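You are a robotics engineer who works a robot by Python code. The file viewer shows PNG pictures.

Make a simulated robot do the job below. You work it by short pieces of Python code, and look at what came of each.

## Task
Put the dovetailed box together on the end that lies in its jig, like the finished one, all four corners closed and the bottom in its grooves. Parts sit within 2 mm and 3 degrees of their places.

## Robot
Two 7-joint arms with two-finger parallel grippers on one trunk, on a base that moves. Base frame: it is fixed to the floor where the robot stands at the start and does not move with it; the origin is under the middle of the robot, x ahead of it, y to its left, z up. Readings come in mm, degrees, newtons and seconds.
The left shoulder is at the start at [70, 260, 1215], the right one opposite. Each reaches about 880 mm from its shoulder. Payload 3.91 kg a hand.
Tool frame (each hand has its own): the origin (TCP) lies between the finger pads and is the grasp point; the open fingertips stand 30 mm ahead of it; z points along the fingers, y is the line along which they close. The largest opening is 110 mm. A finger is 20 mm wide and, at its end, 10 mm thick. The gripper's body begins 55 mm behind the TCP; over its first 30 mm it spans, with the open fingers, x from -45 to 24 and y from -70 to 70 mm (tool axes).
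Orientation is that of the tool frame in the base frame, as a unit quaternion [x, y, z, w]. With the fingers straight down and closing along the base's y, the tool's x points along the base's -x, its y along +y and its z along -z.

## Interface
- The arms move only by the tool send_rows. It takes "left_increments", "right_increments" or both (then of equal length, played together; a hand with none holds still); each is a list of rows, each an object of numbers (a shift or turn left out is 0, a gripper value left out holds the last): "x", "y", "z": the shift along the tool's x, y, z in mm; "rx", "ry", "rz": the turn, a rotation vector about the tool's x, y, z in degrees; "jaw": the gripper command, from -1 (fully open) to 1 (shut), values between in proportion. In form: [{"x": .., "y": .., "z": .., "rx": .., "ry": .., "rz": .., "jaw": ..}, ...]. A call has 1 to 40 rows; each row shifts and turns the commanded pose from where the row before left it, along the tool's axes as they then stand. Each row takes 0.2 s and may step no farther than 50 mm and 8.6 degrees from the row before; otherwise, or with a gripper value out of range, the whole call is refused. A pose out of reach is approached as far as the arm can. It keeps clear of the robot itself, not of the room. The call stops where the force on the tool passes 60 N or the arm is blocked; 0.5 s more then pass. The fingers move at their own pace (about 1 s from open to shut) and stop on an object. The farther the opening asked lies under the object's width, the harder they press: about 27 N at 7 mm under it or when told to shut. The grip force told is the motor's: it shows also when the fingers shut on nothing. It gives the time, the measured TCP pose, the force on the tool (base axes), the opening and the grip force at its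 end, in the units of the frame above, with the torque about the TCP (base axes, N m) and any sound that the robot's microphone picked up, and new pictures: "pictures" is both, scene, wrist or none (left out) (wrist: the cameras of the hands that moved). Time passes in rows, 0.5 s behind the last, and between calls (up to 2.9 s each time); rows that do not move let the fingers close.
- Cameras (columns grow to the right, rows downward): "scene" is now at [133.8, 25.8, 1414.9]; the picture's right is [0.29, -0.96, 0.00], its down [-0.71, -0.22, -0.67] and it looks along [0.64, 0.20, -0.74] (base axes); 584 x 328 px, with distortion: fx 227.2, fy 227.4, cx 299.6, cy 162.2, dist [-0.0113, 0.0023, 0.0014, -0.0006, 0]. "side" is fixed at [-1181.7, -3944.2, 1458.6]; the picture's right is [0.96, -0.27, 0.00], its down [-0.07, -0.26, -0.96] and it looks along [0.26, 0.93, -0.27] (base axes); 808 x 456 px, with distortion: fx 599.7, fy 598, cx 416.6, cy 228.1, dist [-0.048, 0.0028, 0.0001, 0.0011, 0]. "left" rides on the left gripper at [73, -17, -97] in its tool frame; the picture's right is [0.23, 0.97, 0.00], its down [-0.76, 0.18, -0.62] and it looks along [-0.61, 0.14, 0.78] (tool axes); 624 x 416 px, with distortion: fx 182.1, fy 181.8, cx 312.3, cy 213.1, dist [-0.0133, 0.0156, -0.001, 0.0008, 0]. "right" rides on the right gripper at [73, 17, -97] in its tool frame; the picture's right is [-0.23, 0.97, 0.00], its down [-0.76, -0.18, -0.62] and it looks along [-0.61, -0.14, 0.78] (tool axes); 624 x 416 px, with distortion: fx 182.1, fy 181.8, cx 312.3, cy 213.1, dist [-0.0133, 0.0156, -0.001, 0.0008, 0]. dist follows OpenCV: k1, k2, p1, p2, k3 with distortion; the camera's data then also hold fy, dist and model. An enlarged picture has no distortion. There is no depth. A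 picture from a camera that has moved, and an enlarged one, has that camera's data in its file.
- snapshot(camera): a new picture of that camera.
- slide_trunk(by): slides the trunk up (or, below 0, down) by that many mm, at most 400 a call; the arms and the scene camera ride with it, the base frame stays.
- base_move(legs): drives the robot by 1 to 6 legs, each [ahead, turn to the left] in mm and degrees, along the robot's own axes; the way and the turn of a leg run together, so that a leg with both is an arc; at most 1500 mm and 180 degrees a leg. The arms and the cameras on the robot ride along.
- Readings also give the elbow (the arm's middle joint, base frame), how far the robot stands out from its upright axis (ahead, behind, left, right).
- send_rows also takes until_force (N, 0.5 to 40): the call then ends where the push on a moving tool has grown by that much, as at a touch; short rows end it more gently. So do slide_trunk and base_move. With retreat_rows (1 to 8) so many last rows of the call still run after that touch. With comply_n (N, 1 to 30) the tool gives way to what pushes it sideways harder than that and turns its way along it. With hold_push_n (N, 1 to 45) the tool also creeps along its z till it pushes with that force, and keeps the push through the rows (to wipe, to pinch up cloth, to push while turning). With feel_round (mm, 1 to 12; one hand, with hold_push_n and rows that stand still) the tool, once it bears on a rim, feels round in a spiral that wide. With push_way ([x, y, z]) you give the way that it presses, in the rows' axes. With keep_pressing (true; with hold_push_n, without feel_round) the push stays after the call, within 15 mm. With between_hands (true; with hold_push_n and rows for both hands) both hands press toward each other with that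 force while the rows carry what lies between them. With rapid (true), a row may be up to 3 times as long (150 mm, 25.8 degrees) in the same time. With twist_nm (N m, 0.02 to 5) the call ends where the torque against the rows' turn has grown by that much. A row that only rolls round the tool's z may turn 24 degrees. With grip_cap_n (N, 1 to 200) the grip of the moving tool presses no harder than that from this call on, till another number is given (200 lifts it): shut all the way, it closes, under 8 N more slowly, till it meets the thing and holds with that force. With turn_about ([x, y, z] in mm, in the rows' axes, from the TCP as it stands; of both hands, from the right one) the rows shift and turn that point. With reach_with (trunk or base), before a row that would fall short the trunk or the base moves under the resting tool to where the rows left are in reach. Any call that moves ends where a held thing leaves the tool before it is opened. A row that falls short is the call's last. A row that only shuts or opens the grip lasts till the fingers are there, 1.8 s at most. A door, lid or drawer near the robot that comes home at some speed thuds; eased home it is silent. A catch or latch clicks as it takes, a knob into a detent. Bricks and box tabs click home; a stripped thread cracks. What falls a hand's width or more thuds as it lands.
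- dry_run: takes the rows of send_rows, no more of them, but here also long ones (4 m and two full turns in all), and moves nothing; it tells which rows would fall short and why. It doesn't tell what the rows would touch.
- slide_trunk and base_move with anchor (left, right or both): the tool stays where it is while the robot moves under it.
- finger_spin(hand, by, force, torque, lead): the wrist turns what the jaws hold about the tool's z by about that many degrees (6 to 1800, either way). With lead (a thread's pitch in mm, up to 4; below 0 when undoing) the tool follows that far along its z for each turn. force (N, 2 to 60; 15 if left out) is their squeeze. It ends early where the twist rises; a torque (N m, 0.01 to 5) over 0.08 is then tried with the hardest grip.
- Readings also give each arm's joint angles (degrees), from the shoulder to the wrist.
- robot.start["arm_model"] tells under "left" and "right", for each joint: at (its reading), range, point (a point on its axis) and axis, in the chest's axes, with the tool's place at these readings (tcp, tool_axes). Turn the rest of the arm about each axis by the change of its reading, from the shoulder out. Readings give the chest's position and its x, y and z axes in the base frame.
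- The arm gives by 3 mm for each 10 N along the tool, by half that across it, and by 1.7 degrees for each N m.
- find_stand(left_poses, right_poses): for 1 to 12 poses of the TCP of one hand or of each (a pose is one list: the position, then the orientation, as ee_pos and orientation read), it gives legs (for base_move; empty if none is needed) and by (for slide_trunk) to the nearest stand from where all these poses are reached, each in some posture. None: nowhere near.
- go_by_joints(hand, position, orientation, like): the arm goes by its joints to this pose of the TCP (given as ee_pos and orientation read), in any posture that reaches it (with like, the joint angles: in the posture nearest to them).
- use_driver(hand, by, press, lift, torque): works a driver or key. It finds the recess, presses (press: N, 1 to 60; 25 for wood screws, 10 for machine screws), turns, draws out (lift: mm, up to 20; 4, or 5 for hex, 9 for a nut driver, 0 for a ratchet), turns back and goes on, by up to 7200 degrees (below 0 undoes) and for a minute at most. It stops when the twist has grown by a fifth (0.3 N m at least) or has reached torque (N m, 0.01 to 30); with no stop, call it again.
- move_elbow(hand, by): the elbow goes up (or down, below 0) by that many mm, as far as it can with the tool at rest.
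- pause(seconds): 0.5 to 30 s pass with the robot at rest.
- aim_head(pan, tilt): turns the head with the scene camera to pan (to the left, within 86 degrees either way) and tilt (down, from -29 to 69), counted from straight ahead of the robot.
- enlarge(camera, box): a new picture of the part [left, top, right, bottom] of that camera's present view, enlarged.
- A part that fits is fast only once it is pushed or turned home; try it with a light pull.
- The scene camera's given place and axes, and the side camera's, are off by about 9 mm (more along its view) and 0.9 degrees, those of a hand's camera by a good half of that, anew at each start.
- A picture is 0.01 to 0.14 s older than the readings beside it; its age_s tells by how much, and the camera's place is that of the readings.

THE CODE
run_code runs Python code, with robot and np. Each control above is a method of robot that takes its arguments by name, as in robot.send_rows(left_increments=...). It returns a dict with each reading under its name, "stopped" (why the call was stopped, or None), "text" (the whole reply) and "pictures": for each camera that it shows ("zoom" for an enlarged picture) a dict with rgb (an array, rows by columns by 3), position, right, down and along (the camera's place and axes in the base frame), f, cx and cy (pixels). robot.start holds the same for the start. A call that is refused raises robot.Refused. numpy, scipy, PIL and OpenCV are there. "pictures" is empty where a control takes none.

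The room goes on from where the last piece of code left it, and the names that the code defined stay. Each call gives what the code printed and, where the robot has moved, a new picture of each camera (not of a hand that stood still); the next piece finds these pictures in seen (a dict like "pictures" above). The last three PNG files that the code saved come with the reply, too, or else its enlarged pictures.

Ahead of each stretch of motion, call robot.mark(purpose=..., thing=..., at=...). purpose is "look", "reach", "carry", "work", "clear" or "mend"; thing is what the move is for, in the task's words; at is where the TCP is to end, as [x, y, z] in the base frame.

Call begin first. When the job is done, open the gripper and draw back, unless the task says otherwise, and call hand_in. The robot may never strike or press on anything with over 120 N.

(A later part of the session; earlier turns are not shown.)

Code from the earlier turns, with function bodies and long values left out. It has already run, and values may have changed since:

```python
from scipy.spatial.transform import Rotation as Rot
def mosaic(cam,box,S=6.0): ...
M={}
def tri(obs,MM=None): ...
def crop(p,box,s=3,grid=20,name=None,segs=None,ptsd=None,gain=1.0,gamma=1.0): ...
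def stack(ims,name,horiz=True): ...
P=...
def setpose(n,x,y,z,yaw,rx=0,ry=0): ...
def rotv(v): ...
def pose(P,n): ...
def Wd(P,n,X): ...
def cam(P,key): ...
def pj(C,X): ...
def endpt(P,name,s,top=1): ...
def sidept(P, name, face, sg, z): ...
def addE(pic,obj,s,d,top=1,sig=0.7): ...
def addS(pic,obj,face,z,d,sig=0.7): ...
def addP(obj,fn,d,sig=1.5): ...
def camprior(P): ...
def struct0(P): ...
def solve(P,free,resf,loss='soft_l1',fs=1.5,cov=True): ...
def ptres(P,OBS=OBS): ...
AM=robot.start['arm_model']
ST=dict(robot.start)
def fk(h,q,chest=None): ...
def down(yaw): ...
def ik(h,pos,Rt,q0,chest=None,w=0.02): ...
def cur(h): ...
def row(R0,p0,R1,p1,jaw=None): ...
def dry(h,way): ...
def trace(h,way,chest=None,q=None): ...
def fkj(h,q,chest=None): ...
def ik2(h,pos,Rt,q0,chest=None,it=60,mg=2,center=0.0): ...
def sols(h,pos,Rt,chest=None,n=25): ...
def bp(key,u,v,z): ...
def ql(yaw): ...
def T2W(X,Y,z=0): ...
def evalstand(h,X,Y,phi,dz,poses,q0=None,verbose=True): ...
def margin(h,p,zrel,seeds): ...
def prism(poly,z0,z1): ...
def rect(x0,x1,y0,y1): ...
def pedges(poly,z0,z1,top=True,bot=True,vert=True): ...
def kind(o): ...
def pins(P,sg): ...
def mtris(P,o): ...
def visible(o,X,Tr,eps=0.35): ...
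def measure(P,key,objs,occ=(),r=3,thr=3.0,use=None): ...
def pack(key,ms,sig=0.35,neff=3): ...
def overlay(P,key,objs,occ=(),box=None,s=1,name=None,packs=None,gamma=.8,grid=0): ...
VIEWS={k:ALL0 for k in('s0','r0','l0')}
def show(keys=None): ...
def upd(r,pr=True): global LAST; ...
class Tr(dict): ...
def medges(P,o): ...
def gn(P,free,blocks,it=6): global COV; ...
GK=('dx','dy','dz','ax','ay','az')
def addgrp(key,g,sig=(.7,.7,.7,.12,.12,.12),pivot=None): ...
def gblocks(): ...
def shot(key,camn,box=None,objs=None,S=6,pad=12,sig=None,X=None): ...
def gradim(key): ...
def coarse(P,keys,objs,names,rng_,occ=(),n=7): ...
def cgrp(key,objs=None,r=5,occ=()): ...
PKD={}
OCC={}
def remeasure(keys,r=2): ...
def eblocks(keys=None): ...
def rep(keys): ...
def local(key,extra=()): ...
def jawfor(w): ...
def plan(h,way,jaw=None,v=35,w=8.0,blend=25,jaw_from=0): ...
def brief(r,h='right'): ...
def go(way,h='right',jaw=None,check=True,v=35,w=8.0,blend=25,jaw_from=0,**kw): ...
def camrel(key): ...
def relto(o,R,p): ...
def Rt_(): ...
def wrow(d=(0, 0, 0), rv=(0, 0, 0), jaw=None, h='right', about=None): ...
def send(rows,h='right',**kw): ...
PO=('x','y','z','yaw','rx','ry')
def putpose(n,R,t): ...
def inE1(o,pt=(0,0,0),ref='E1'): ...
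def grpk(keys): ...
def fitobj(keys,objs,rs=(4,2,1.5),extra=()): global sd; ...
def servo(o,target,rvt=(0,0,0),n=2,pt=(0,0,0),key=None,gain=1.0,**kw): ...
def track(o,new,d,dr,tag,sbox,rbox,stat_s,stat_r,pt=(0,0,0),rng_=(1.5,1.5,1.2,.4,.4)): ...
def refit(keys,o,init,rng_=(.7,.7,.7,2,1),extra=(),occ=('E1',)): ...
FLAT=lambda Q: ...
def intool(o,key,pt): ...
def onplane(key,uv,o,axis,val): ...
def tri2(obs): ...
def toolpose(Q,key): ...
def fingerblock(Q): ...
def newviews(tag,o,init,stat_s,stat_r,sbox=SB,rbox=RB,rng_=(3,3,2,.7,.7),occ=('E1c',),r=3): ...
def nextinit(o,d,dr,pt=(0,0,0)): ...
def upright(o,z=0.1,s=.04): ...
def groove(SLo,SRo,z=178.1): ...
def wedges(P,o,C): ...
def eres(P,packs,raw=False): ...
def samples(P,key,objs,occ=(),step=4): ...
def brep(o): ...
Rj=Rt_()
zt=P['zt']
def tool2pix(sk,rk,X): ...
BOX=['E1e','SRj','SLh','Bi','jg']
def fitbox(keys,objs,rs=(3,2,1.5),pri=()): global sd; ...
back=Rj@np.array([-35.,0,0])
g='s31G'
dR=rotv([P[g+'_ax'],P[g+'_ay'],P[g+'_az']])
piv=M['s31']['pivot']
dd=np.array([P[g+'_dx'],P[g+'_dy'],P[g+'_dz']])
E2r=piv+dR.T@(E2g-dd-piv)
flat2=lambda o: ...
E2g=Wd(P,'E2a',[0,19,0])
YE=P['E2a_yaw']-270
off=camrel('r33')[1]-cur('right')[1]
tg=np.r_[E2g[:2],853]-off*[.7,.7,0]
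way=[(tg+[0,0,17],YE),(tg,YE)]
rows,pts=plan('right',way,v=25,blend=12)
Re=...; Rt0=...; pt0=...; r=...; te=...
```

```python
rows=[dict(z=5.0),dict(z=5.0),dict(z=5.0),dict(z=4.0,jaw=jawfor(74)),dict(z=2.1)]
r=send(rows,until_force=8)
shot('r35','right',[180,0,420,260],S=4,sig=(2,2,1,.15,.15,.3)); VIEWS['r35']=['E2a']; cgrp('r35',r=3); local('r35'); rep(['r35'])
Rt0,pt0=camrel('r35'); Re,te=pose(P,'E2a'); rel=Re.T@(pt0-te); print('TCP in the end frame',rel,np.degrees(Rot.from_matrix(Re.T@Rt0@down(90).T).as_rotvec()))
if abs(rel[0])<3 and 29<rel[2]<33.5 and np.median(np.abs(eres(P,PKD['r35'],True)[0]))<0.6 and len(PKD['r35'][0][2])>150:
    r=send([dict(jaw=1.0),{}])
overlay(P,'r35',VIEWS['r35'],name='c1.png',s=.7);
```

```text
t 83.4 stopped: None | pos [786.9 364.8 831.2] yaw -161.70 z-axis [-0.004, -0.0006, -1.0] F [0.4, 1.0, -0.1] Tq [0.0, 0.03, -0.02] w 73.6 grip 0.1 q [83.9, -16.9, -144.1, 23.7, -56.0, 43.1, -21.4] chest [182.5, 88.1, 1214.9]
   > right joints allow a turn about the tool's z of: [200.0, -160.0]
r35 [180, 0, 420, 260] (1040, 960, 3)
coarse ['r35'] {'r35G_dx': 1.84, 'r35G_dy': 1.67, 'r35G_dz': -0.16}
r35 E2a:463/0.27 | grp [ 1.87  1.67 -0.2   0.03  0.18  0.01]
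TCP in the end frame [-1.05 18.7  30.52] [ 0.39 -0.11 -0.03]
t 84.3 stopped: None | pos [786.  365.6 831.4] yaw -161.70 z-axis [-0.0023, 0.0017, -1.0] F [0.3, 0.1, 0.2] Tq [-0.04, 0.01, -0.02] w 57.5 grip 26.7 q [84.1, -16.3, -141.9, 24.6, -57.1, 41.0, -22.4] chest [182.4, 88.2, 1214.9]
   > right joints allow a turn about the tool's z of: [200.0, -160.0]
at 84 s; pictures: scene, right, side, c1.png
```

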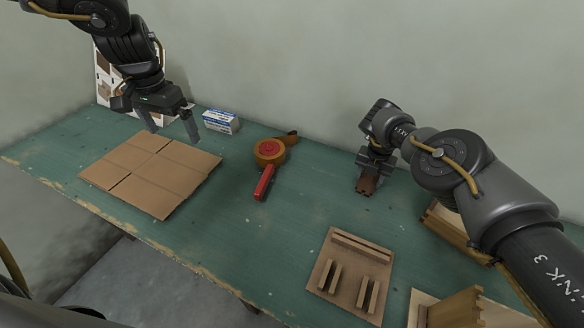

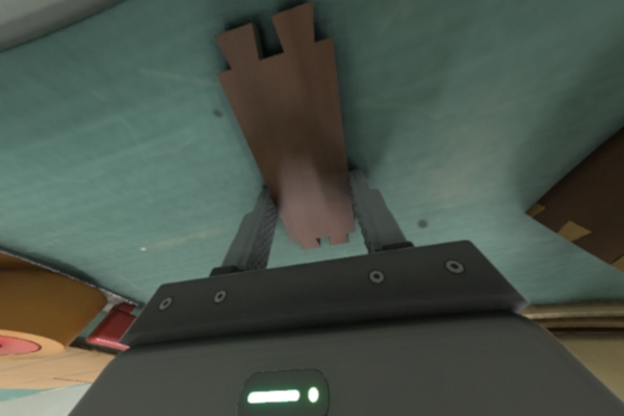

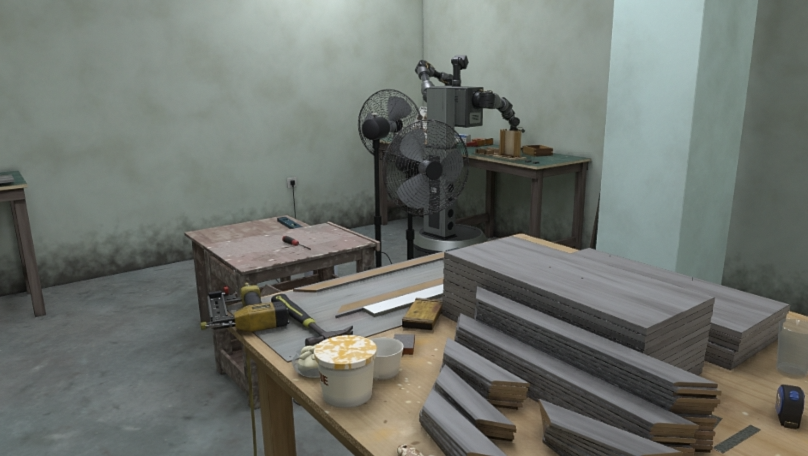

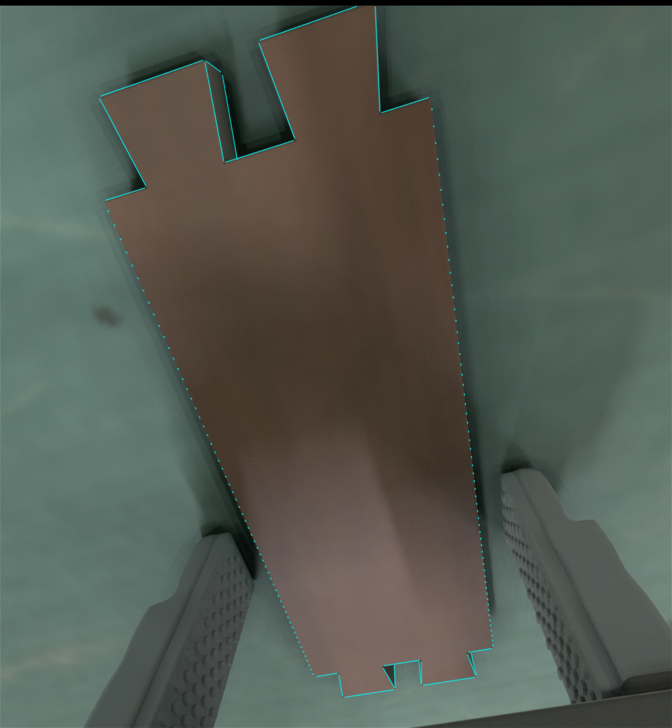

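```python
hd=ST['robot x, y, heading']; Rb=rotv([0,0,hd[2]]); c0=np.array([hd[0],hd[1],0])
sc=robot.snapshot(camera='scene')['pictures']['scene']; M['_t']=dict(sc,cam='scene'); Cs=cam(P,'_t'); camr=Rb.T@(Cs[1]-c0); print(camr)
rg=np.array(AM['right']['range']); Rn=Rb.T@down(YE); res=[]
for pos in([480,-170,1150],[450,-200,1150],[500,-120,1150],[520,-200,1200],[480,-200,1220],[440,-130,1180],[540,-150,1120]):
    pos=np.array(pos,float)
    for az in(115,130,145,160):
        for t in range(30,70,3):
            ax=np.array([np.sin(np.radians(az)),-np.cos(np.radians(az)),0]); Rt=rotv(ax*t)@Rn
            ce=pos+Rt@np.array([19,0,30.5]); v=camr-ce; v/=np.linalg.norm(v); gz=np.degrees(np.arcsin(v@Rt[:,2]))
            if gz>14: break
        q,e,pts=ik2('right',pos,Rt,[107,2,-124,71,-64,27,-30.],[0,0,1215],center=15,it=40); mg=np.min(np.minimum(q-rg[:,0],rg[:,1]-q))
        uv=pj(Cs,Rb@ce+c0)[0]; print(pos,az,t,round(gz),np.round(q),'e',round(e),'mg',round(mg),np.round(uv),np.round(Rt[:,2],2))
```

```text
[ 149.62   22.71 1408.33]
[ 480. -170. 1150.] 115 63 16 [ 98.  48. -87.  99. -52.  58.  -0.] e 0 mg 32 [450. 159.] [-0.38  0.81 -0.45]
[ 480. -170. 1150.] 130 57 16 [ 110.   37. -105.   89.  -61.   71.   -7.] e 0 mg 23 [452. 165.] [-0.54  0.64 -0.54]
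[ 480. -170. 1150.] 145 54 16 [ 121.   23. -128.   83.  -59.   85.  -14.] e 0 mg 19 [456. 169.] [-0.66  0.46 -0.59]
[ 480. -170. 1150.] 160 54 15 [ 126.   12. -145.   81.  -44.   95.   -5.] e 8 mg 2 [460. 172.] [-0.76  0.28 -0.59]
[ 450. -200. 1150.] 115 60 16 [101.  54. -89. 105. -52.  58.   0.] e 0 mg 32 [472. 177.] [-0.37  0.78 -0.5 ]
[ 450. -200. 1150.] 130 54 14 [ 113.   43. -105.   98.  -62.   68.   -6.] e 0 mg 22 [475. 182.] [-0.52  0.62 -0.59]
[ 450. -200. 1150.] 145 54 15 [ 122.   30. -125.   90.  -64.   81.  -16.] e 0 mg 20 [479. 187.] [-0.66  0.46 -0.59]
[ 450. -200. 1150.] 160 57 16 [ 128.   16. -145.   88.  -56.   94.  -17.] e 8 mg 2 [484. 191.] [-0.79  0.29 -0.54]
[ 500. -120. 1150.] 115 66 15 [ 93.  41. -81.  94. -51.  56.   2.] e 0 mg 33 [418. 145.] [-0.39  0.83 -0.41]
[ 500. -120. 1150.] 130 60 16 [ 106.   31. -100.   83.  -59.   71.   -4.] e 0 mg 25 [420. 150.] [-0.56  0.66 -0.5 ]
[ 500. -120. 1150.] 145 54 14 [ 118.   17. -126.   76.  -55.   86.   -7.] e 0 mg 21 [424. 154.] [-0.66  0.46 -0.59]
[ 500. -120. 1150.] 160 54 15 [ 123.    9. -143.   75.  -20.   98.   19.] e 0 mg 4 [428. 157.] [-0.76  0.28 -0.59]
[ 520. -200. 1200.] 115 54 16 [ 116.   41. -104.   85.  -60.   68.  -11.] e 0 mg 24 [483. 127.] [-0.34  0.73 -0.59]
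[ 520. -200. 1200.] 130 48 16 [ 126.   27. -128.   77.  -60.   83.  -19.] e 0 mg 19 [485. 132.] [-0.48  0.57 -0.67]
[ 520. -200. 1200.] 145 45 15 [ 131.   17. -145.   75.  -48.   93.  -13.] e 6 mg 2 [489. 135.] [-0.58  0.41 -0.71]
[ 520. -200. 1200.] 160 45 14 [ 133.   15. -145.   79.  -44.   91.   -5.] e 35 mg 2 [493. 138.] [-0.66  0.24 -0.71]
[ 480. -200. 1220.] 115 51 15 [118.  46. -99.  95. -60.  64.  -3.] e 0 mg 24 [497. 133.] [-0.33  0.7  -0.63]
[ 480. -200. 1220.] 130 48 17 [ 128.   34. -118.   87.  -64.   78.  -12.] e 0 mg 20 [500. 138.] [-0.48  0.57 -0.67]
[ 480. -200. 1220.] 145 45 15 [ 136.   20. -141.   83.  -55.   91.  -16.] e 0 mg 6 [504. 142.] [-0.58  0.41 -0.71]
[ 480. -200. 1220.] 160 45 14 [ 138.   18. -145.   87.  -39.   90.    1.] e 24 mg 2 [509. 145.] [-0.66  0.24 -0.71]
[ 440. -130. 1180.] 115 66 16 [ 93.  49. -77. 109. -45.  53.  15.] e 0 mg 35 [434. 157.] [-0.39  0.83 -0.41]
[ 440. -130. 1180.] 130 57 14 [106.  39. -90. 100. -57.  64.  10.] e 0 mg 27 [437. 164.] [-0.54  0.64 -0.54]
[ 440. -130. 1180.] 145 57 17 [ 116.   29. -108.   92.  -61.   79.    2.] e 0 mg 23 [440. 169.] [-0.69  0.48 -0.54]
[ 440. -130. 1180.] 160 57 17 [ 127.   15. -133.   87.  -47.   94.    3.] e 0 mg 14 [446. 173.] [-0.79  0.29 -0.54]
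[ 540. -150. 1120.] 115 66 16 [ 95.  38. -91.  81. -55.  64. -11.] e 0 mg 29 [427. 146.] [-0.39  0.83 -0.41]
[ 540. -150. 1120.] 130 57 15 [ 110.   25. -117.   71.  -60.   79.  -18.] e 0 mg 24 [430. 151.] [-0.54  0.64 -0.54]
[ 540. -150. 1120.] 145 54 15 [ 117.   15. -140.   68.  -34.   93.   -1.] e 0 mg 7 [433. 155.] [-0.66  0.46 -0.59]
[ 540. -150. 1120.] 160 54 16 [ 111.   14. -143.   61.   29.  106.   62.] e 0 mg 4 [437. 157.] [-0.76  0.28 -0.59]
at 84 s; pictures: none, as the robot has not moved
```

```python
az,t=130,51
ax=np.array([np.sin(np.radians(az)),-np.cos(np.radians(az)),0]); RL=Rb@rotv(ax*t)@Rn; pL=Rb@np.array([490,-190,1190.])+c0
R0,p0=cur('right')
way=[(p0+Rj@np.array([-10,0,0])+[0,0,70],R0),(pL,RL)]
robot.mark(purpose='look',thing='groove on the underside of the last end',at=[float(v) for v in pL])
r=go(way,v=30,w=6,blend=25)
if r:
    X=np.array([pL+RL@np.array([x,y,30]) for x in(-60,98) for y in(-32,32)])
    shot('s36','scene',X=X,pad=14); crop(M['s36'],[0,0,*M['s36']['rgb'].shape[1::-1]],1.5,grid=0,name='c1.png',gamma=.6)
```

```text
t 88.0 stopped: None | pos [ 701.5  166.6 1189.8] yaw -173.64 z-axis [-0.7259, 0.2715, -0.6319] F [-0.2, -0.2, -0.4] Tq [-0.02, -0.01, -0.03] w 57.5 grip 27.0 q [118.9, 33.9, -109.9, 84.2, -71.8, 73.7, -17.4] chest [182.5, 87.8, 1215.4]
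   > right joints allow a turn about the tool's z of: [190.0, -200.0]
s36 [430, 116, 543, 184] (408, 678, 3)
at 88 s; pictures: scene, right, side, c1.png
```

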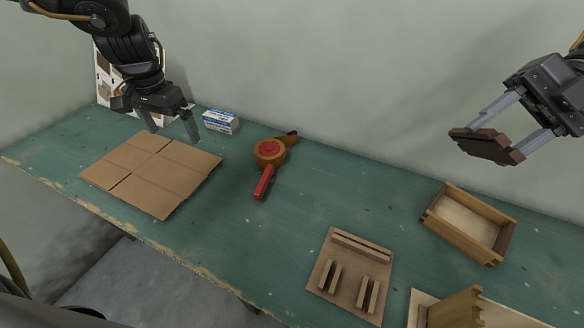

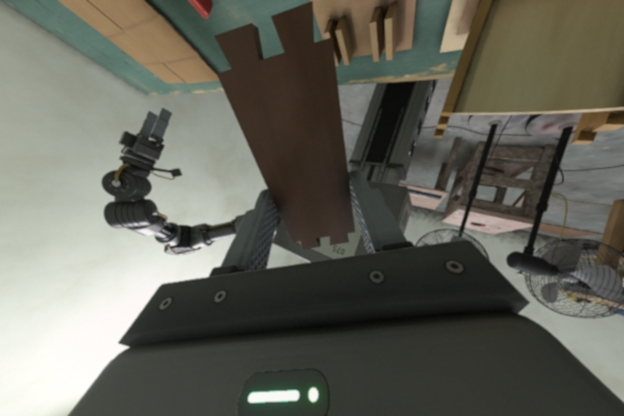

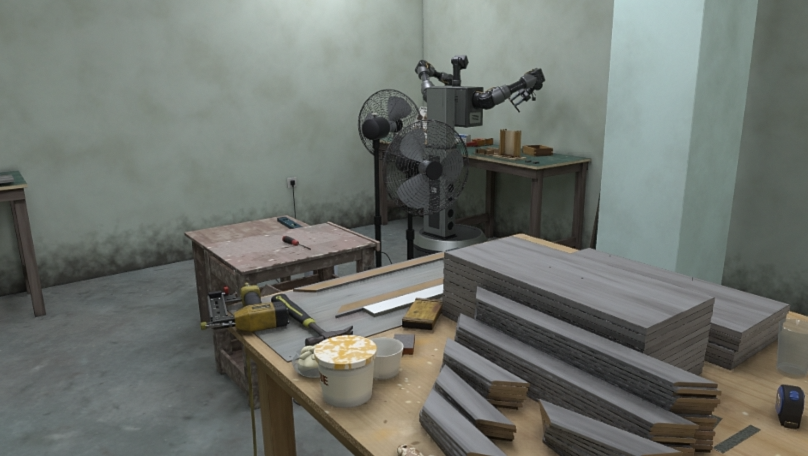

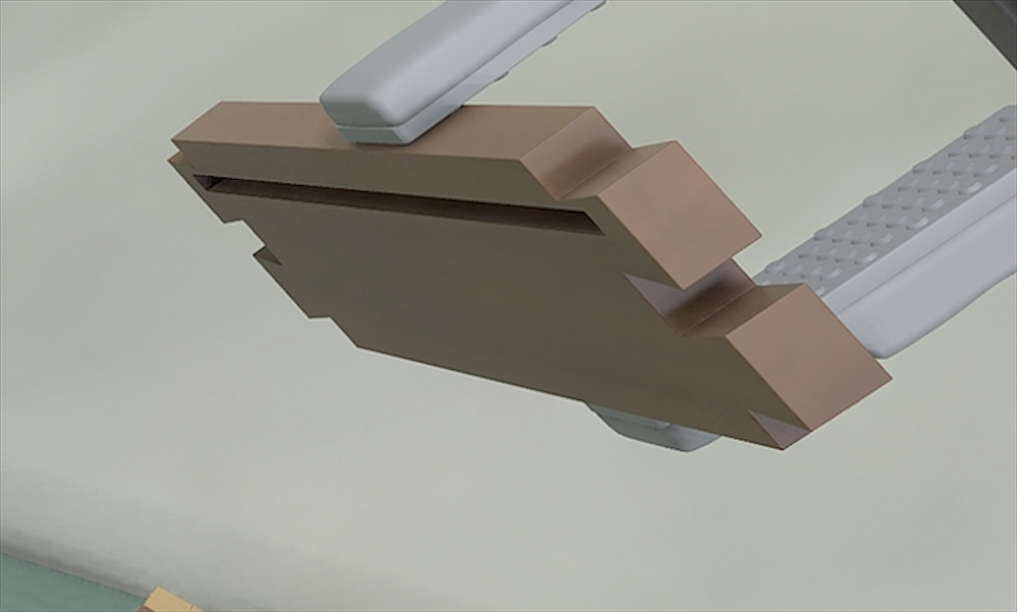

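```python
R0,p0=cur('right')
shot('r36','right',[190,0,400,260],S=5,sig=(1.5,1.5,1,.15,.15,.2))
for k in GK: P['s36G_'+k]=P['s34G_'+k]; P['r36G_'+k]=P['r35G_'+k]*(k[0]=='d')
for s in(1,-1): print('finger',s,pj(cam(P,'s36'),p0+R0@np.array([0,s*34,30]))[0]*1.5,' groove if on that side',pj(cam(P,'s36'),p0+R0@np.array([19,s*16.6,32]))[0]*1.5)
robot.mark(purpose='carry',thing='last end onto the sides',at=[580.,0.,1021.])
r=upd(robot.base_move(legs=[[-150,0]]),False); brief(r); print(ST['robot x, y, heading'])
```

```text
r36 [190, 0, 400, 260] (1300, 1050, 3)
finger 1 [623.98 433.83]  groove if on that side [480.1  350.39]
finger -1 [353.49 133.  ]  groove if on that side [355.   211.08]
t 89.5 stopped: None | pos [ 573.1   90.6 1189.1] yaw -173.72 z-axis [-0.7277, 0.2727, -0.6294] F [0.5, 0.5, -1.3] Tq [-0.04, 0.05, 0.04] w 57.5 grip 27.5 q [119.0, 34.0, -110.1, 84.2, -71.8, 73.8, -17.6] chest [53.4, 13.6, 1216.6]
[47.8, 11.2, 29.6]
at 90 s; pictures: scene, right, left, side, 1065_zoom.png, 1066_zoom.png, 1067_zoom.png
```

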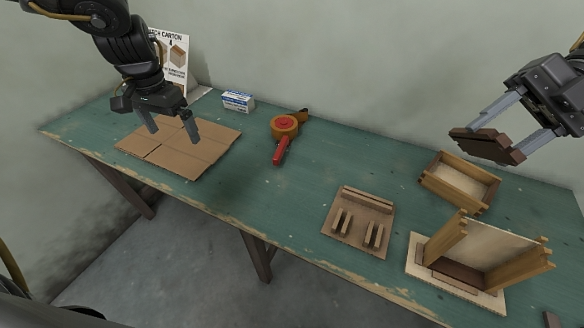

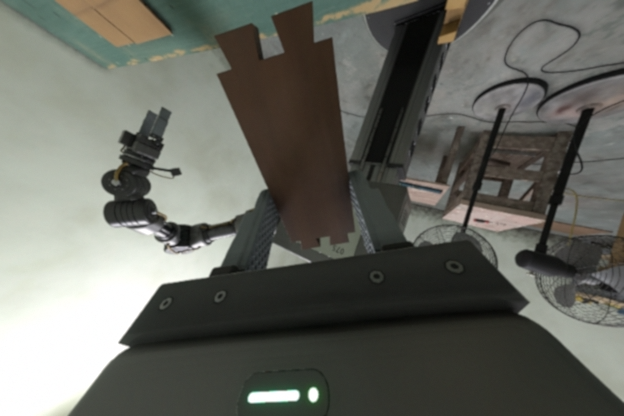

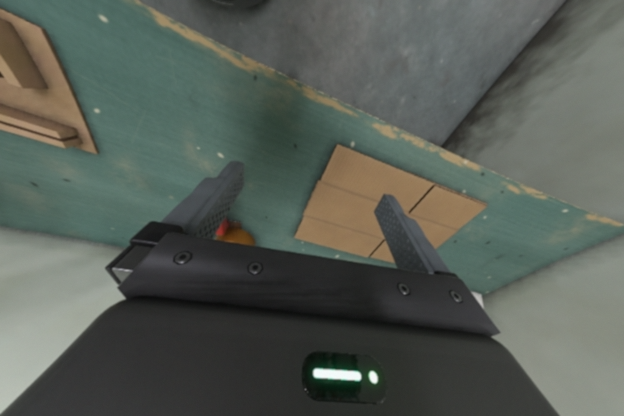

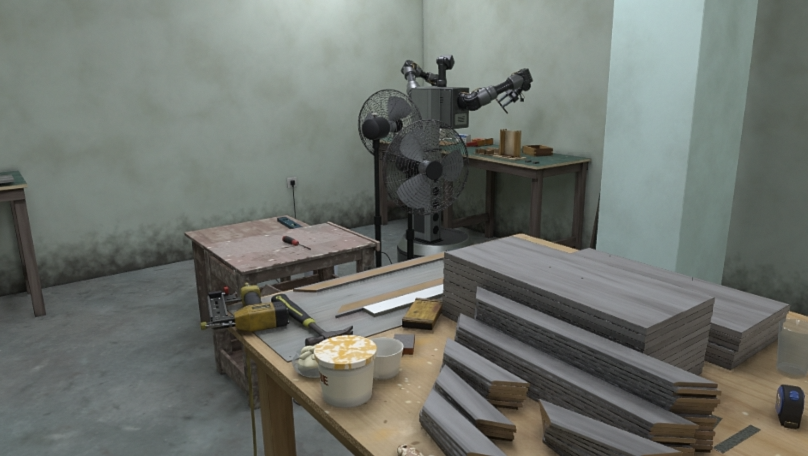

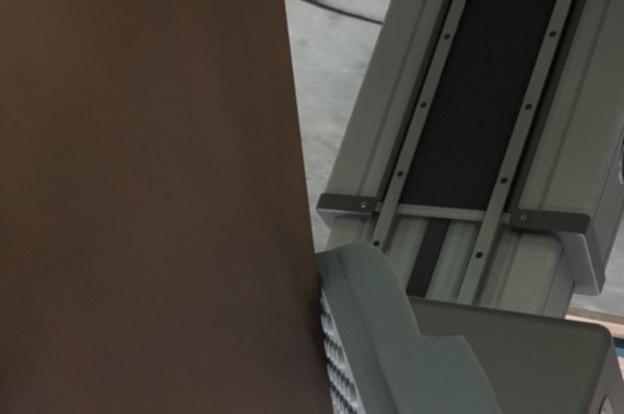

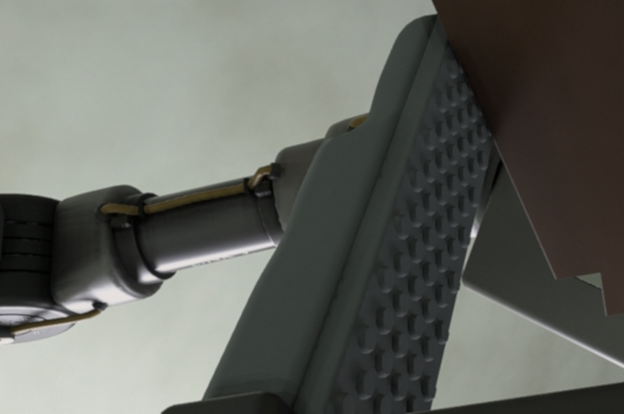

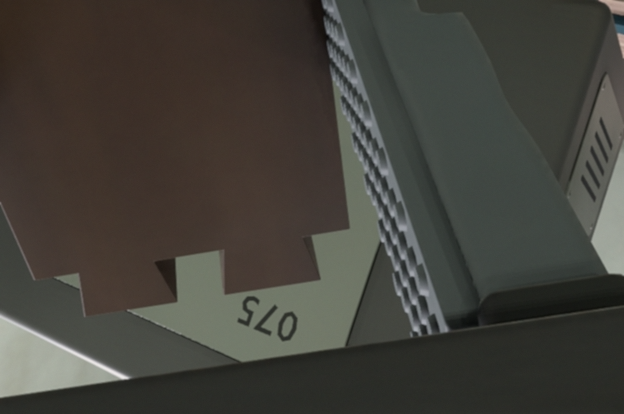

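```python
shot('s37','scene',[310,130,584,328],sig=(2,2,.8,.1,.1,.3)); VIEWS['s37']=BOX+['rk']; cgrp('s37',r=5); local('s37'); rep(['s37'])
g='s37G'; dR=rotv([P[g+'_ax'],P[g+'_ay'],P[g+'_az']]); piv=M['s37']['pivot']; dd=np.array([P[g+'_dx'],P[g+'_dy'],P[g+'_dz']])
a,b=inE1('SLh',(0,0,190))[0],inE1('SRj',(0,0,190))[0]; TC=(a+b)/2; TY=np.degrees(np.arctan2(-(a-b)[0],(a-b)[1])); print(TC,TY)
tw=pose(P,'E1')[1]+Rt_()@np.array([TC[0],TC[1]+18.7,190+14+31.5]); tg=piv+dR.T@(tw-dd-piv)-[1,1,0]; print(tw,tg)
YF=P['E1_yaw']+TY+90
robot.mark(purpose='carry',thing='last end onto the sides',at=[float(tg[0]),float(tg[1]),1022.])
way=[(tg+[0,0,62],YF),(tg,YF)]
rows,pts=plan('right',way,v=28,w=6.5,blend=15); print(len(rows),robot.dry_run(right_increments=rows+[dict(z=27)])['text'])
R,p=cur('right'); low=[]
for rw in rows:
    p=p+R@np.array([rw['x'],rw['y'],rw['z']]); R=R@rotv([rw['rx'],rw['ry'],rw['rz']]); low.append(min((p+R@np.array([x,y,32]))[2] for x in(-57,94) for y in(-40,40)))
print(np.round(low))
ok=all(np.median(np.abs(d))<0.5 for d in eres(P,PKD['s37'],True))
if ok:
    r=go(way,v=28,w=6.5,blend=15)
    r=upd(robot.pause(seconds=0.8),False)
```

```text
s37 [310, 130, 584, 328] (1188, 1644, 3)
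coarse ['s37'] {'s37G_dx': 0.04, 's37G_dy': 0.1, 's37G_dz': 0.3}
s37 Bi:122/0.11 E1e:124/0.14 SLh:326/0.09 SRj:351/0.17 jg:285/0.09 rk:246/0.11 | grp [ 0.22  0.42  0.35  0.    0.02 -0.04]
[  0.76  -0.48 190.08] -0.15116479810306455
[ 580.04   -3.06 1047.62] [ 578.88   -4.13 1047.42]
19 every row is in reach
[1090. 1086. 1083. 1080. 1078. 1076. 1075. 1074. 1074. 1074. 1074. 1075. 1076. 1076. 1077. 1067. 1040. 1024. 1015.]
t 93.7 stopped: None | pos [ 576.5   -6.6 1050.1] yaw 112.17 z-axis [0.0, -0.0, -1.0] F [0.1, 0.4, -1.0] Tq [0.0, -0.02, -0.03] w 57.5 grip 26.7 q [124.6, 39.2, -119.7, 123.5, -70.1, 18.3, 88.3] chest [50.5, 13.0, 1213.8]
   > right joints allow a turn about the tool's z of: [80.0, -260.0]
at 95 s; pictures: scene, right, side, 1087_zoom.png, 1088_zoom.png, 1089_zoom.png
```

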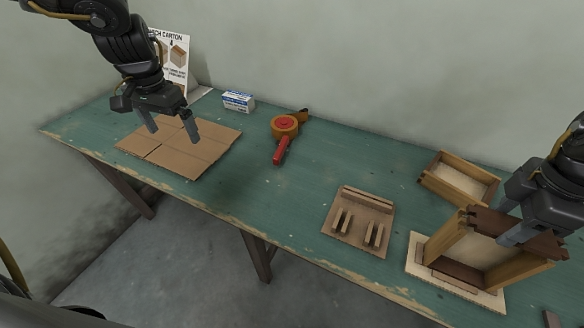

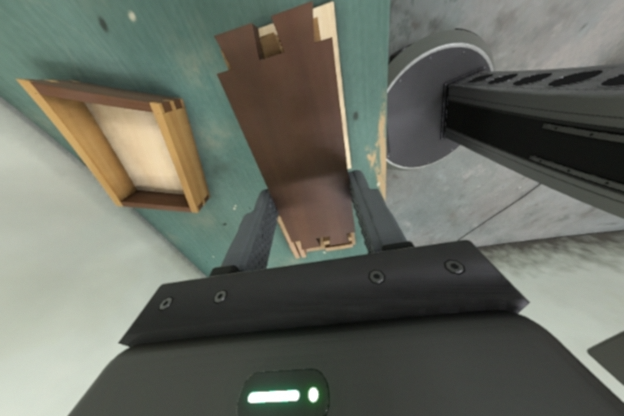

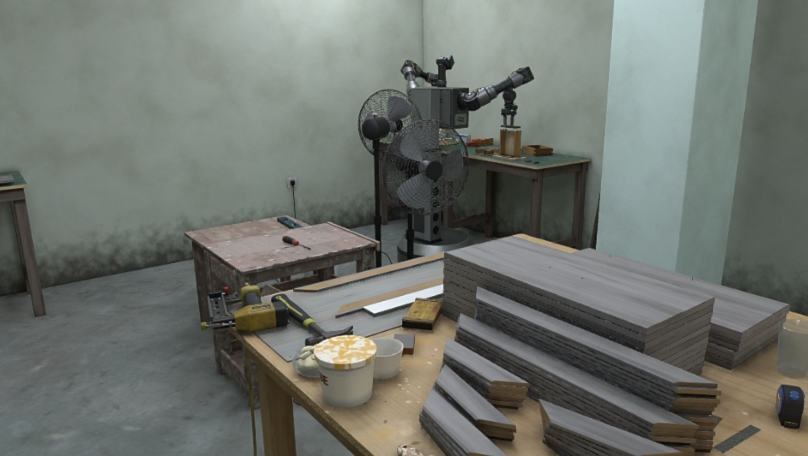

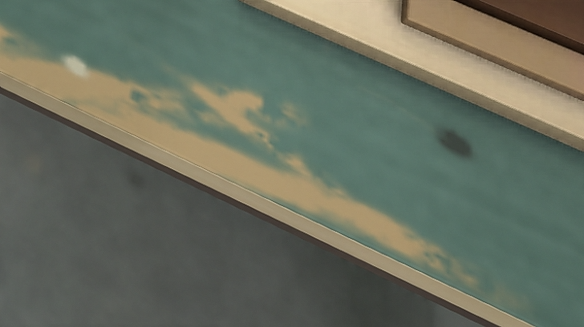

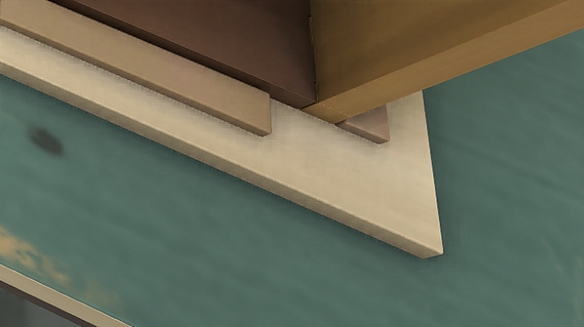

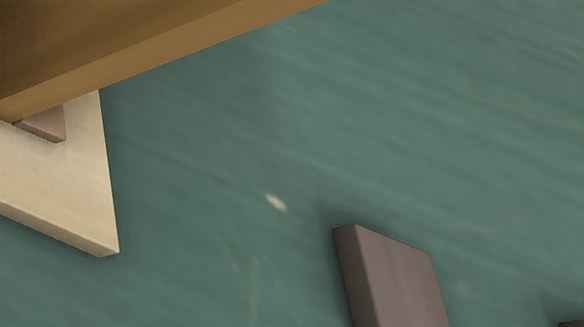

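```python
def endviews(tag,o,init,rs=(4,4,2.5,.6),r=4):
    ks,kr='s'+tag,'r'+tag; putpose(o,*init)
    shot(ks,'scene',[310,160,584,328],sig=(2,2,.8,.1,.1,.3)); shot(kr,'right',[205,0,375,275],sig=(2,2,1,.2,.2,.2))
    VIEWS[ks]=BOX+['rk']; OCC[ks]=[o]; cgrp(ks,r=2,occ=[o]); local(ks)
    coarse(P,[ks],[o],[o+'_'+k for k in('x','y','z','yaw')],rs,occ=['SLh','SRj'])
    VIEWS[ks]+=[o]; OCC[ks]=()
    for rr in(4,2):
        remeasure([ks],rr); gn(P,grpk([ks])+[o+'_'+k for k in PO],eblocks([ks])+gblocks())
    VIEWS[kr]=[o]; cgrp(kr,r=r); local(kr)
    VIEWS[kr]=[o,'SLh','SRj','jg']; OCC[kr]=['Bi','E1e']
    fitobj([ks,kr],[o],rs=(5,3,2,1.5)); erep(o)
def erep(o,SLo='SLh',SRo='SRj'):
    for s,S_ in((1,SLo),(-1,SRo)):
        R,t=pose(P,o); X=R.T@(Wd(P,S_,(0,0,190))-t); print(' pins of',S_,'in the end frame',X,'gap to shoulder %.2f'%(abs(X[1])-5.81-63.05))
putpose('E2b',Rt_()@rotv([0,0,TY]),cur('right')[1]+[1,1,-31.5]-Rt_()@np.array([0,18.7,0]))
endviews('38','E2b',pose(P,'E2b'))
overlay(P,'s38',VIEWS['s38'],box=[800,180,1644,800],s=1.7,name='c1.png'); overlay(P,'r38',VIEWS['r38'],OCC['r38'],s=.9,name='c2.png');
```

```text
s38 [310, 160, 584, 328] (1008, 1644, 3)
r38 [205, 0, 375, 275] (1650, 1020, 3)
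coarse ['s38'] {'s38G_dx': 0.04, 's38G_dy': -0.05, 's38G_dz': 0.18}
coarse ['s38'] {'E2b_x': -0.59, 'E2b_y': 0.34, 'E2b_z': 0.32, 'E2b_yaw': 0.03}
coarse ['r38'] {'r38G_dx': 2.25, 'r38G_dy': -2.02, 'r38G_dz': -0.91}
s38 Bi:9/0.23 E1e:124/0.15 E2b:351/0.14 SLh:317/0.12 SRj:228/0.10 jg:285/0.10 rk:245/0.11 | grp [ 0.05  0.34  0.2   0.    0.   -0.04]
r38 E2b:666/0.23 SRj:100/0.14 jg:87/0.08 | grp [ 2.19 -2.02 -0.78  0.09  0.17  0.02]
E2b rel E1 [ -2.75  -1.49 206.67] [-0.16  0.15 -0.23] sd [0.02 0.01 0.03 0.01 0.01 0.03]
 pins of SLh in the end frame [  3.44  70.75 -16.34] gap to shoulder 1.89
 pins of SRj in the end frame [  3.65 -68.62 -16.81] gap to shoulder -0.24
at 95 s; pictures: c1.png, c2.png
```

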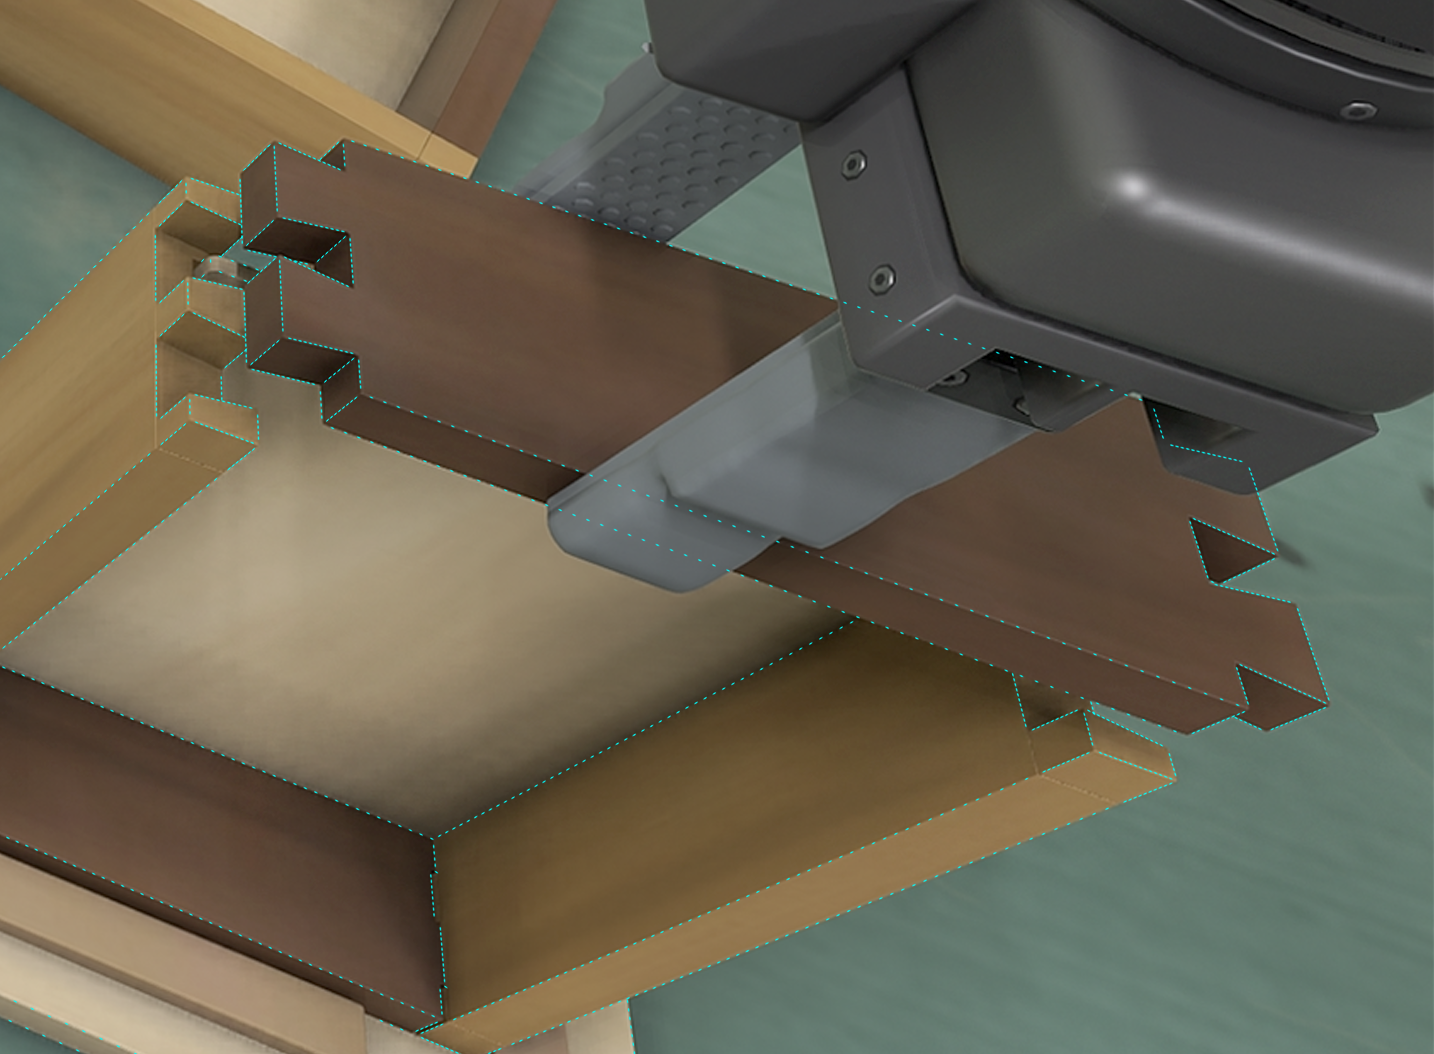

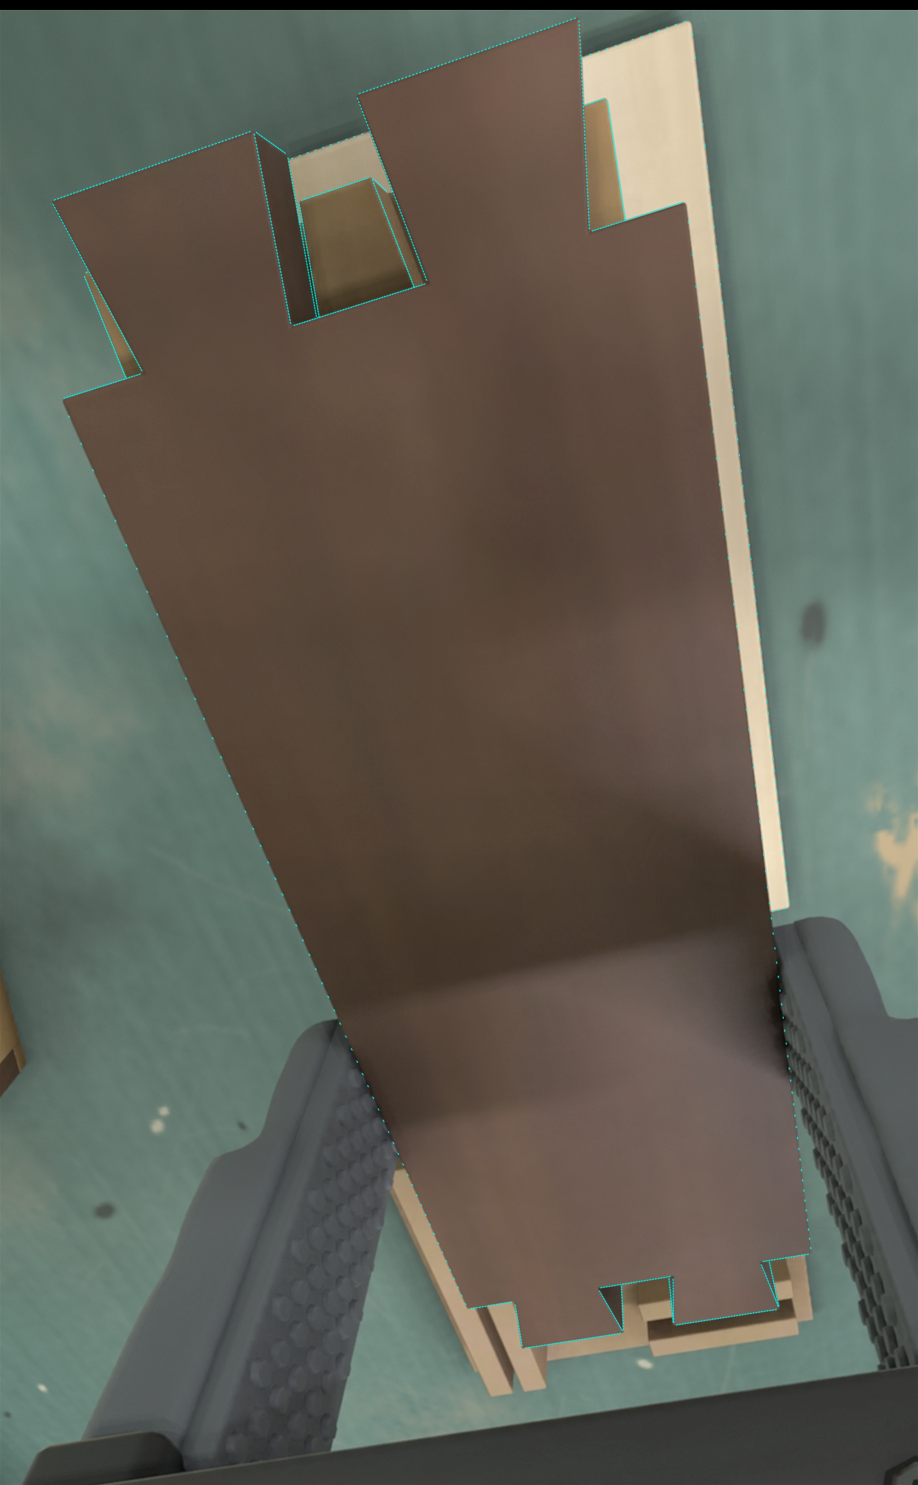

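```python
r,d,dr=servo('E2b',(TC[0]-0.3,TC[1],196.5),rvt=(0,0.05,TY),key='r38',n=3)
r=upd(robot.pause(seconds=0.8),False)
endviews('39','E2c',nextinit('E2b',d,dr),rs=(2,2,1.5,.4),r=3)
stack([overlay(P,'s39',VIEWS['s39'],box=[860,230,1060,480],s=3),overlay(P,'r39',VIEWS['r39'],OCC['r39'],box=[30,0,830,500],s=1.3)],'c1.png')
```

```text
cmd d [  3.21   1.01 -10.17] rv [ 0.16 -0.1   0.08]
t 95.5 stopped: None | pos [ 579.    -2.9 1037.7] yaw 112.17 z-axis [0.0, -0.0, -1.0] F [0.2, -0.2, -0.4] Tq [0.01, 0.05, -0.01] w 57.5 grip 26.6 q [123.0, 38.9, -120.0, 122.9, -69.6, 16.8, 87.9] chest [50.4, 13.1, 1213.8]
   > right joints allow a turn about the tool's z of: [80.0, -260.0]
s39 [310, 160, 584, 328] (1008, 1644, 3)
r39 [205, 0, 375, 275] (1650, 1020, 3)
coarse ['s39'] {'s39G_dx': 0.03, 's39G_dy': 0.04, 's39G_dz': 0.2}
coarse ['s39'] {'E2c_x': -0.6, 'E2c_y': 0.76, 'E2c_z': -0.62, 'E2c_yaw': 0.02}
coarse ['r39'] {'r39G_dx': 1.37, 'r39G_dy': -1.57, 'r39G_dz': 0.46}
s39 Bi:1/1.18 E1e:124/0.14 E2c:348/0.15 SLh:289/0.14 SRj:214/0.11 jg:285/0.10 rk:245/0.12 | grp [ 0.14  0.4   0.24 -0.    0.01 -0.04]
r39 E2c:658/0.19 SRj:171/0.20 jg:82/0.08 | grp [ 1.46 -1.58  0.48  0.07  0.28  0.03]
E2c rel E1 [  0.69   0.1  195.37] [-0.13  0.19 -0.21] sd [0.02 0.01 0.03 0.01 0.01 0.03]
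 pins of SLh in the end frame [ 0.01 69.12 -5.09] gap to shoulder 0.26
 pins of SRj in the end frame [  0.15 -70.25  -5.47] gap to shoulder 1.39
at 96 s; pictures: scene, right, side, c1.png
```

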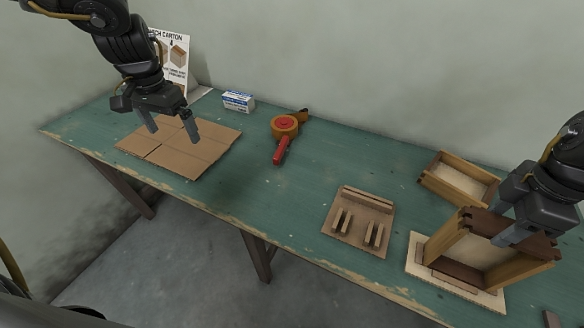

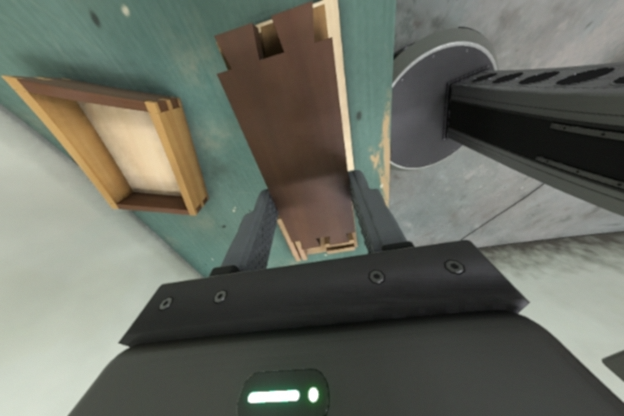

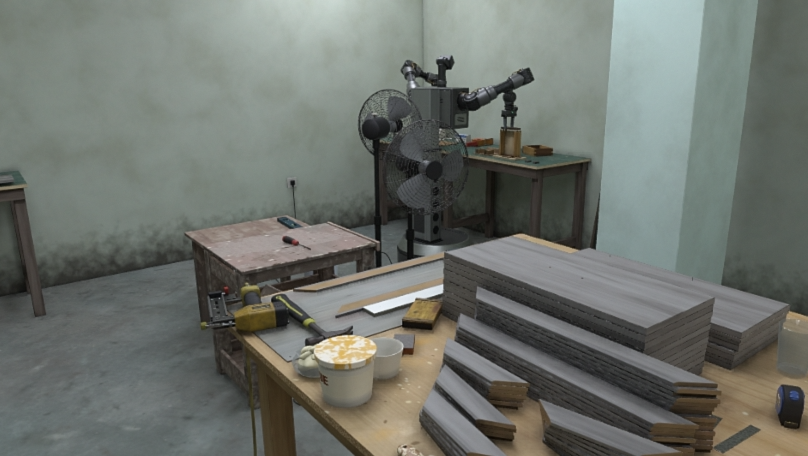

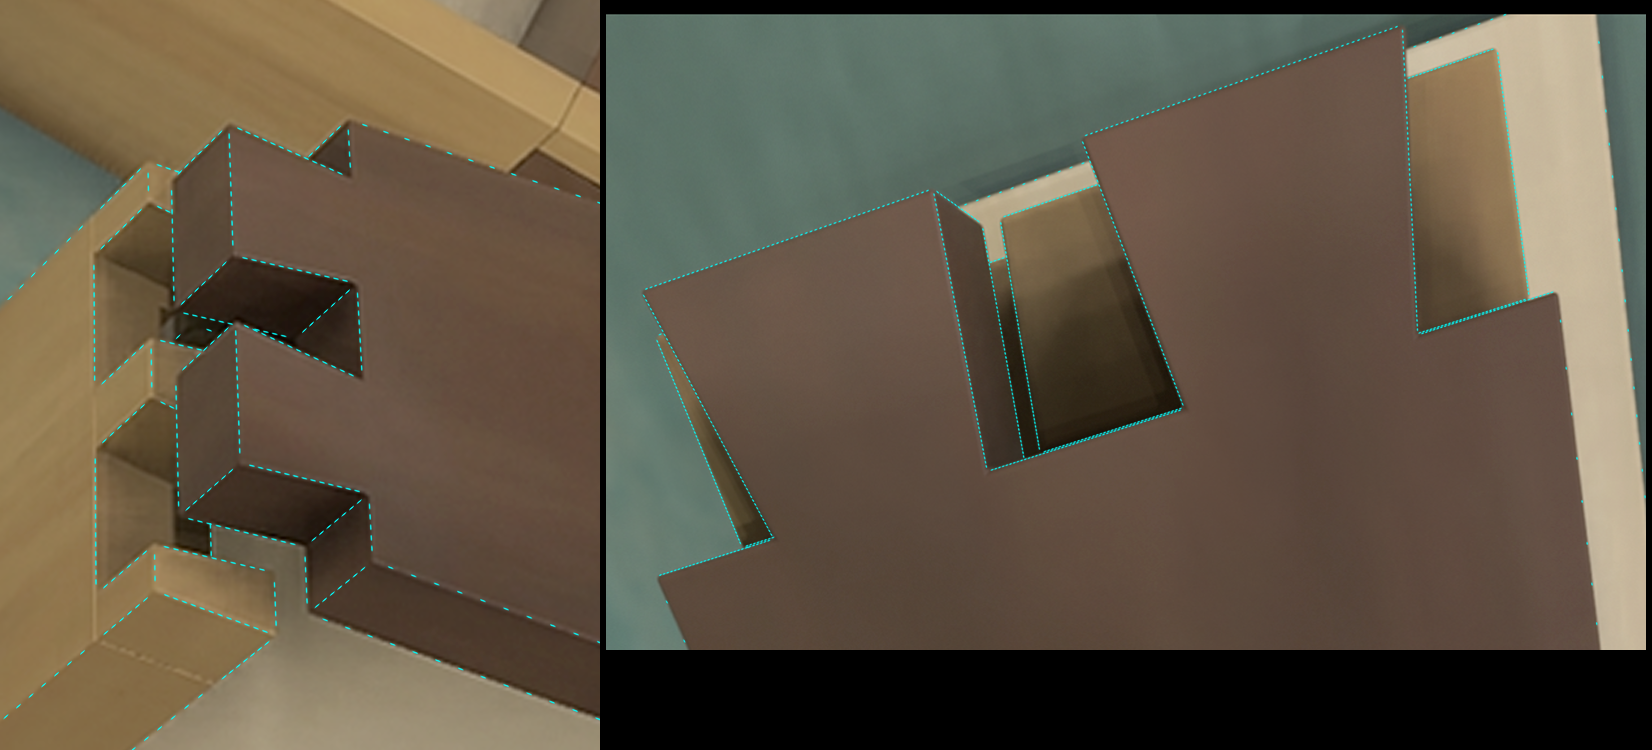

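```python
d=np.array([0.05,-0.5,-4.1]); dr=np.zeros(3)
r=send([wrow(d/2),wrow(d/2)])
r=upd(robot.pause(seconds=0.8),False)
endviews('40','E2d',nextinit('E2c',d,dr),rs=(1.5,1.5,1.2,.3),r=3)
stack([overlay(P,'s40',VIEWS['s40'],box=[860,230,1060,480],s=3),overlay(P,'r40',VIEWS['r40'],OCC['r40'],box=[30,0,830,500],s=1.3)],'c1.png')
```

```text
t 97.0 stopped: None | pos [ 578.9   -3.4 1035. ] yaw 112.17 z-axis [0.0, -0.0, -1.0] F [-0.1, -0.1, -0.3] Tq [-0.03, 0.0, 0.02] w 57.5 grip 27.5 q [122.4, 39.0, -120.1, 122.9, -69.4, 16.1, 87.8] chest [50.4, 13.1, 1213.8]
   > right joints allow a turn about the tool's z of: [80.0, -260.0]
s40 [310, 160, 584, 328] (1008, 1644, 3)
r40 [205, 0, 375, 275] (1650, 1020, 3)
coarse ['s40'] {'s40G_dx': -0.04, 's40G_dy': 0.03, 's40G_dz': 0.13}
coarse ['s40'] {'E2d_x': -0.19, 'E2d_y': -0.66, 'E2d_z': 0.18, 'E2d_yaw': 0.0}
coarse ['r40'] {'r40G_dx': 1.86, 'r40G_dy': -0.86, 'r40G_dz': -0.53}
s40 E1e:124/0.14 E2d:329/0.15 SLh:277/0.15 SRj:196/0.11 jg:285/0.10 rk:245/0.12 | grp [ 0.13  0.39  0.31 -0.    0.02 -0.04]
r40 E2d:683/0.18 SRj:191/0.17 jg:78/0.07 | grp [ 1.84 -0.83 -0.36  0.05  0.24  0.06]
E2d rel E1 [  0.59  -1.05 191.35] [-0.1   0.17 -0.2 ] sd [0.01 0.01 0.03 0.01 0.01 0.03]
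 pins of SLh in the end frame [ 0.11 70.26 -1.11] gap to shoulder 1.40
 pins of SRj in the end frame [  0.23 -69.11  -1.43] gap to shoulder 0.25
at 98 s; pictures: scene, right, side, c1.png
```

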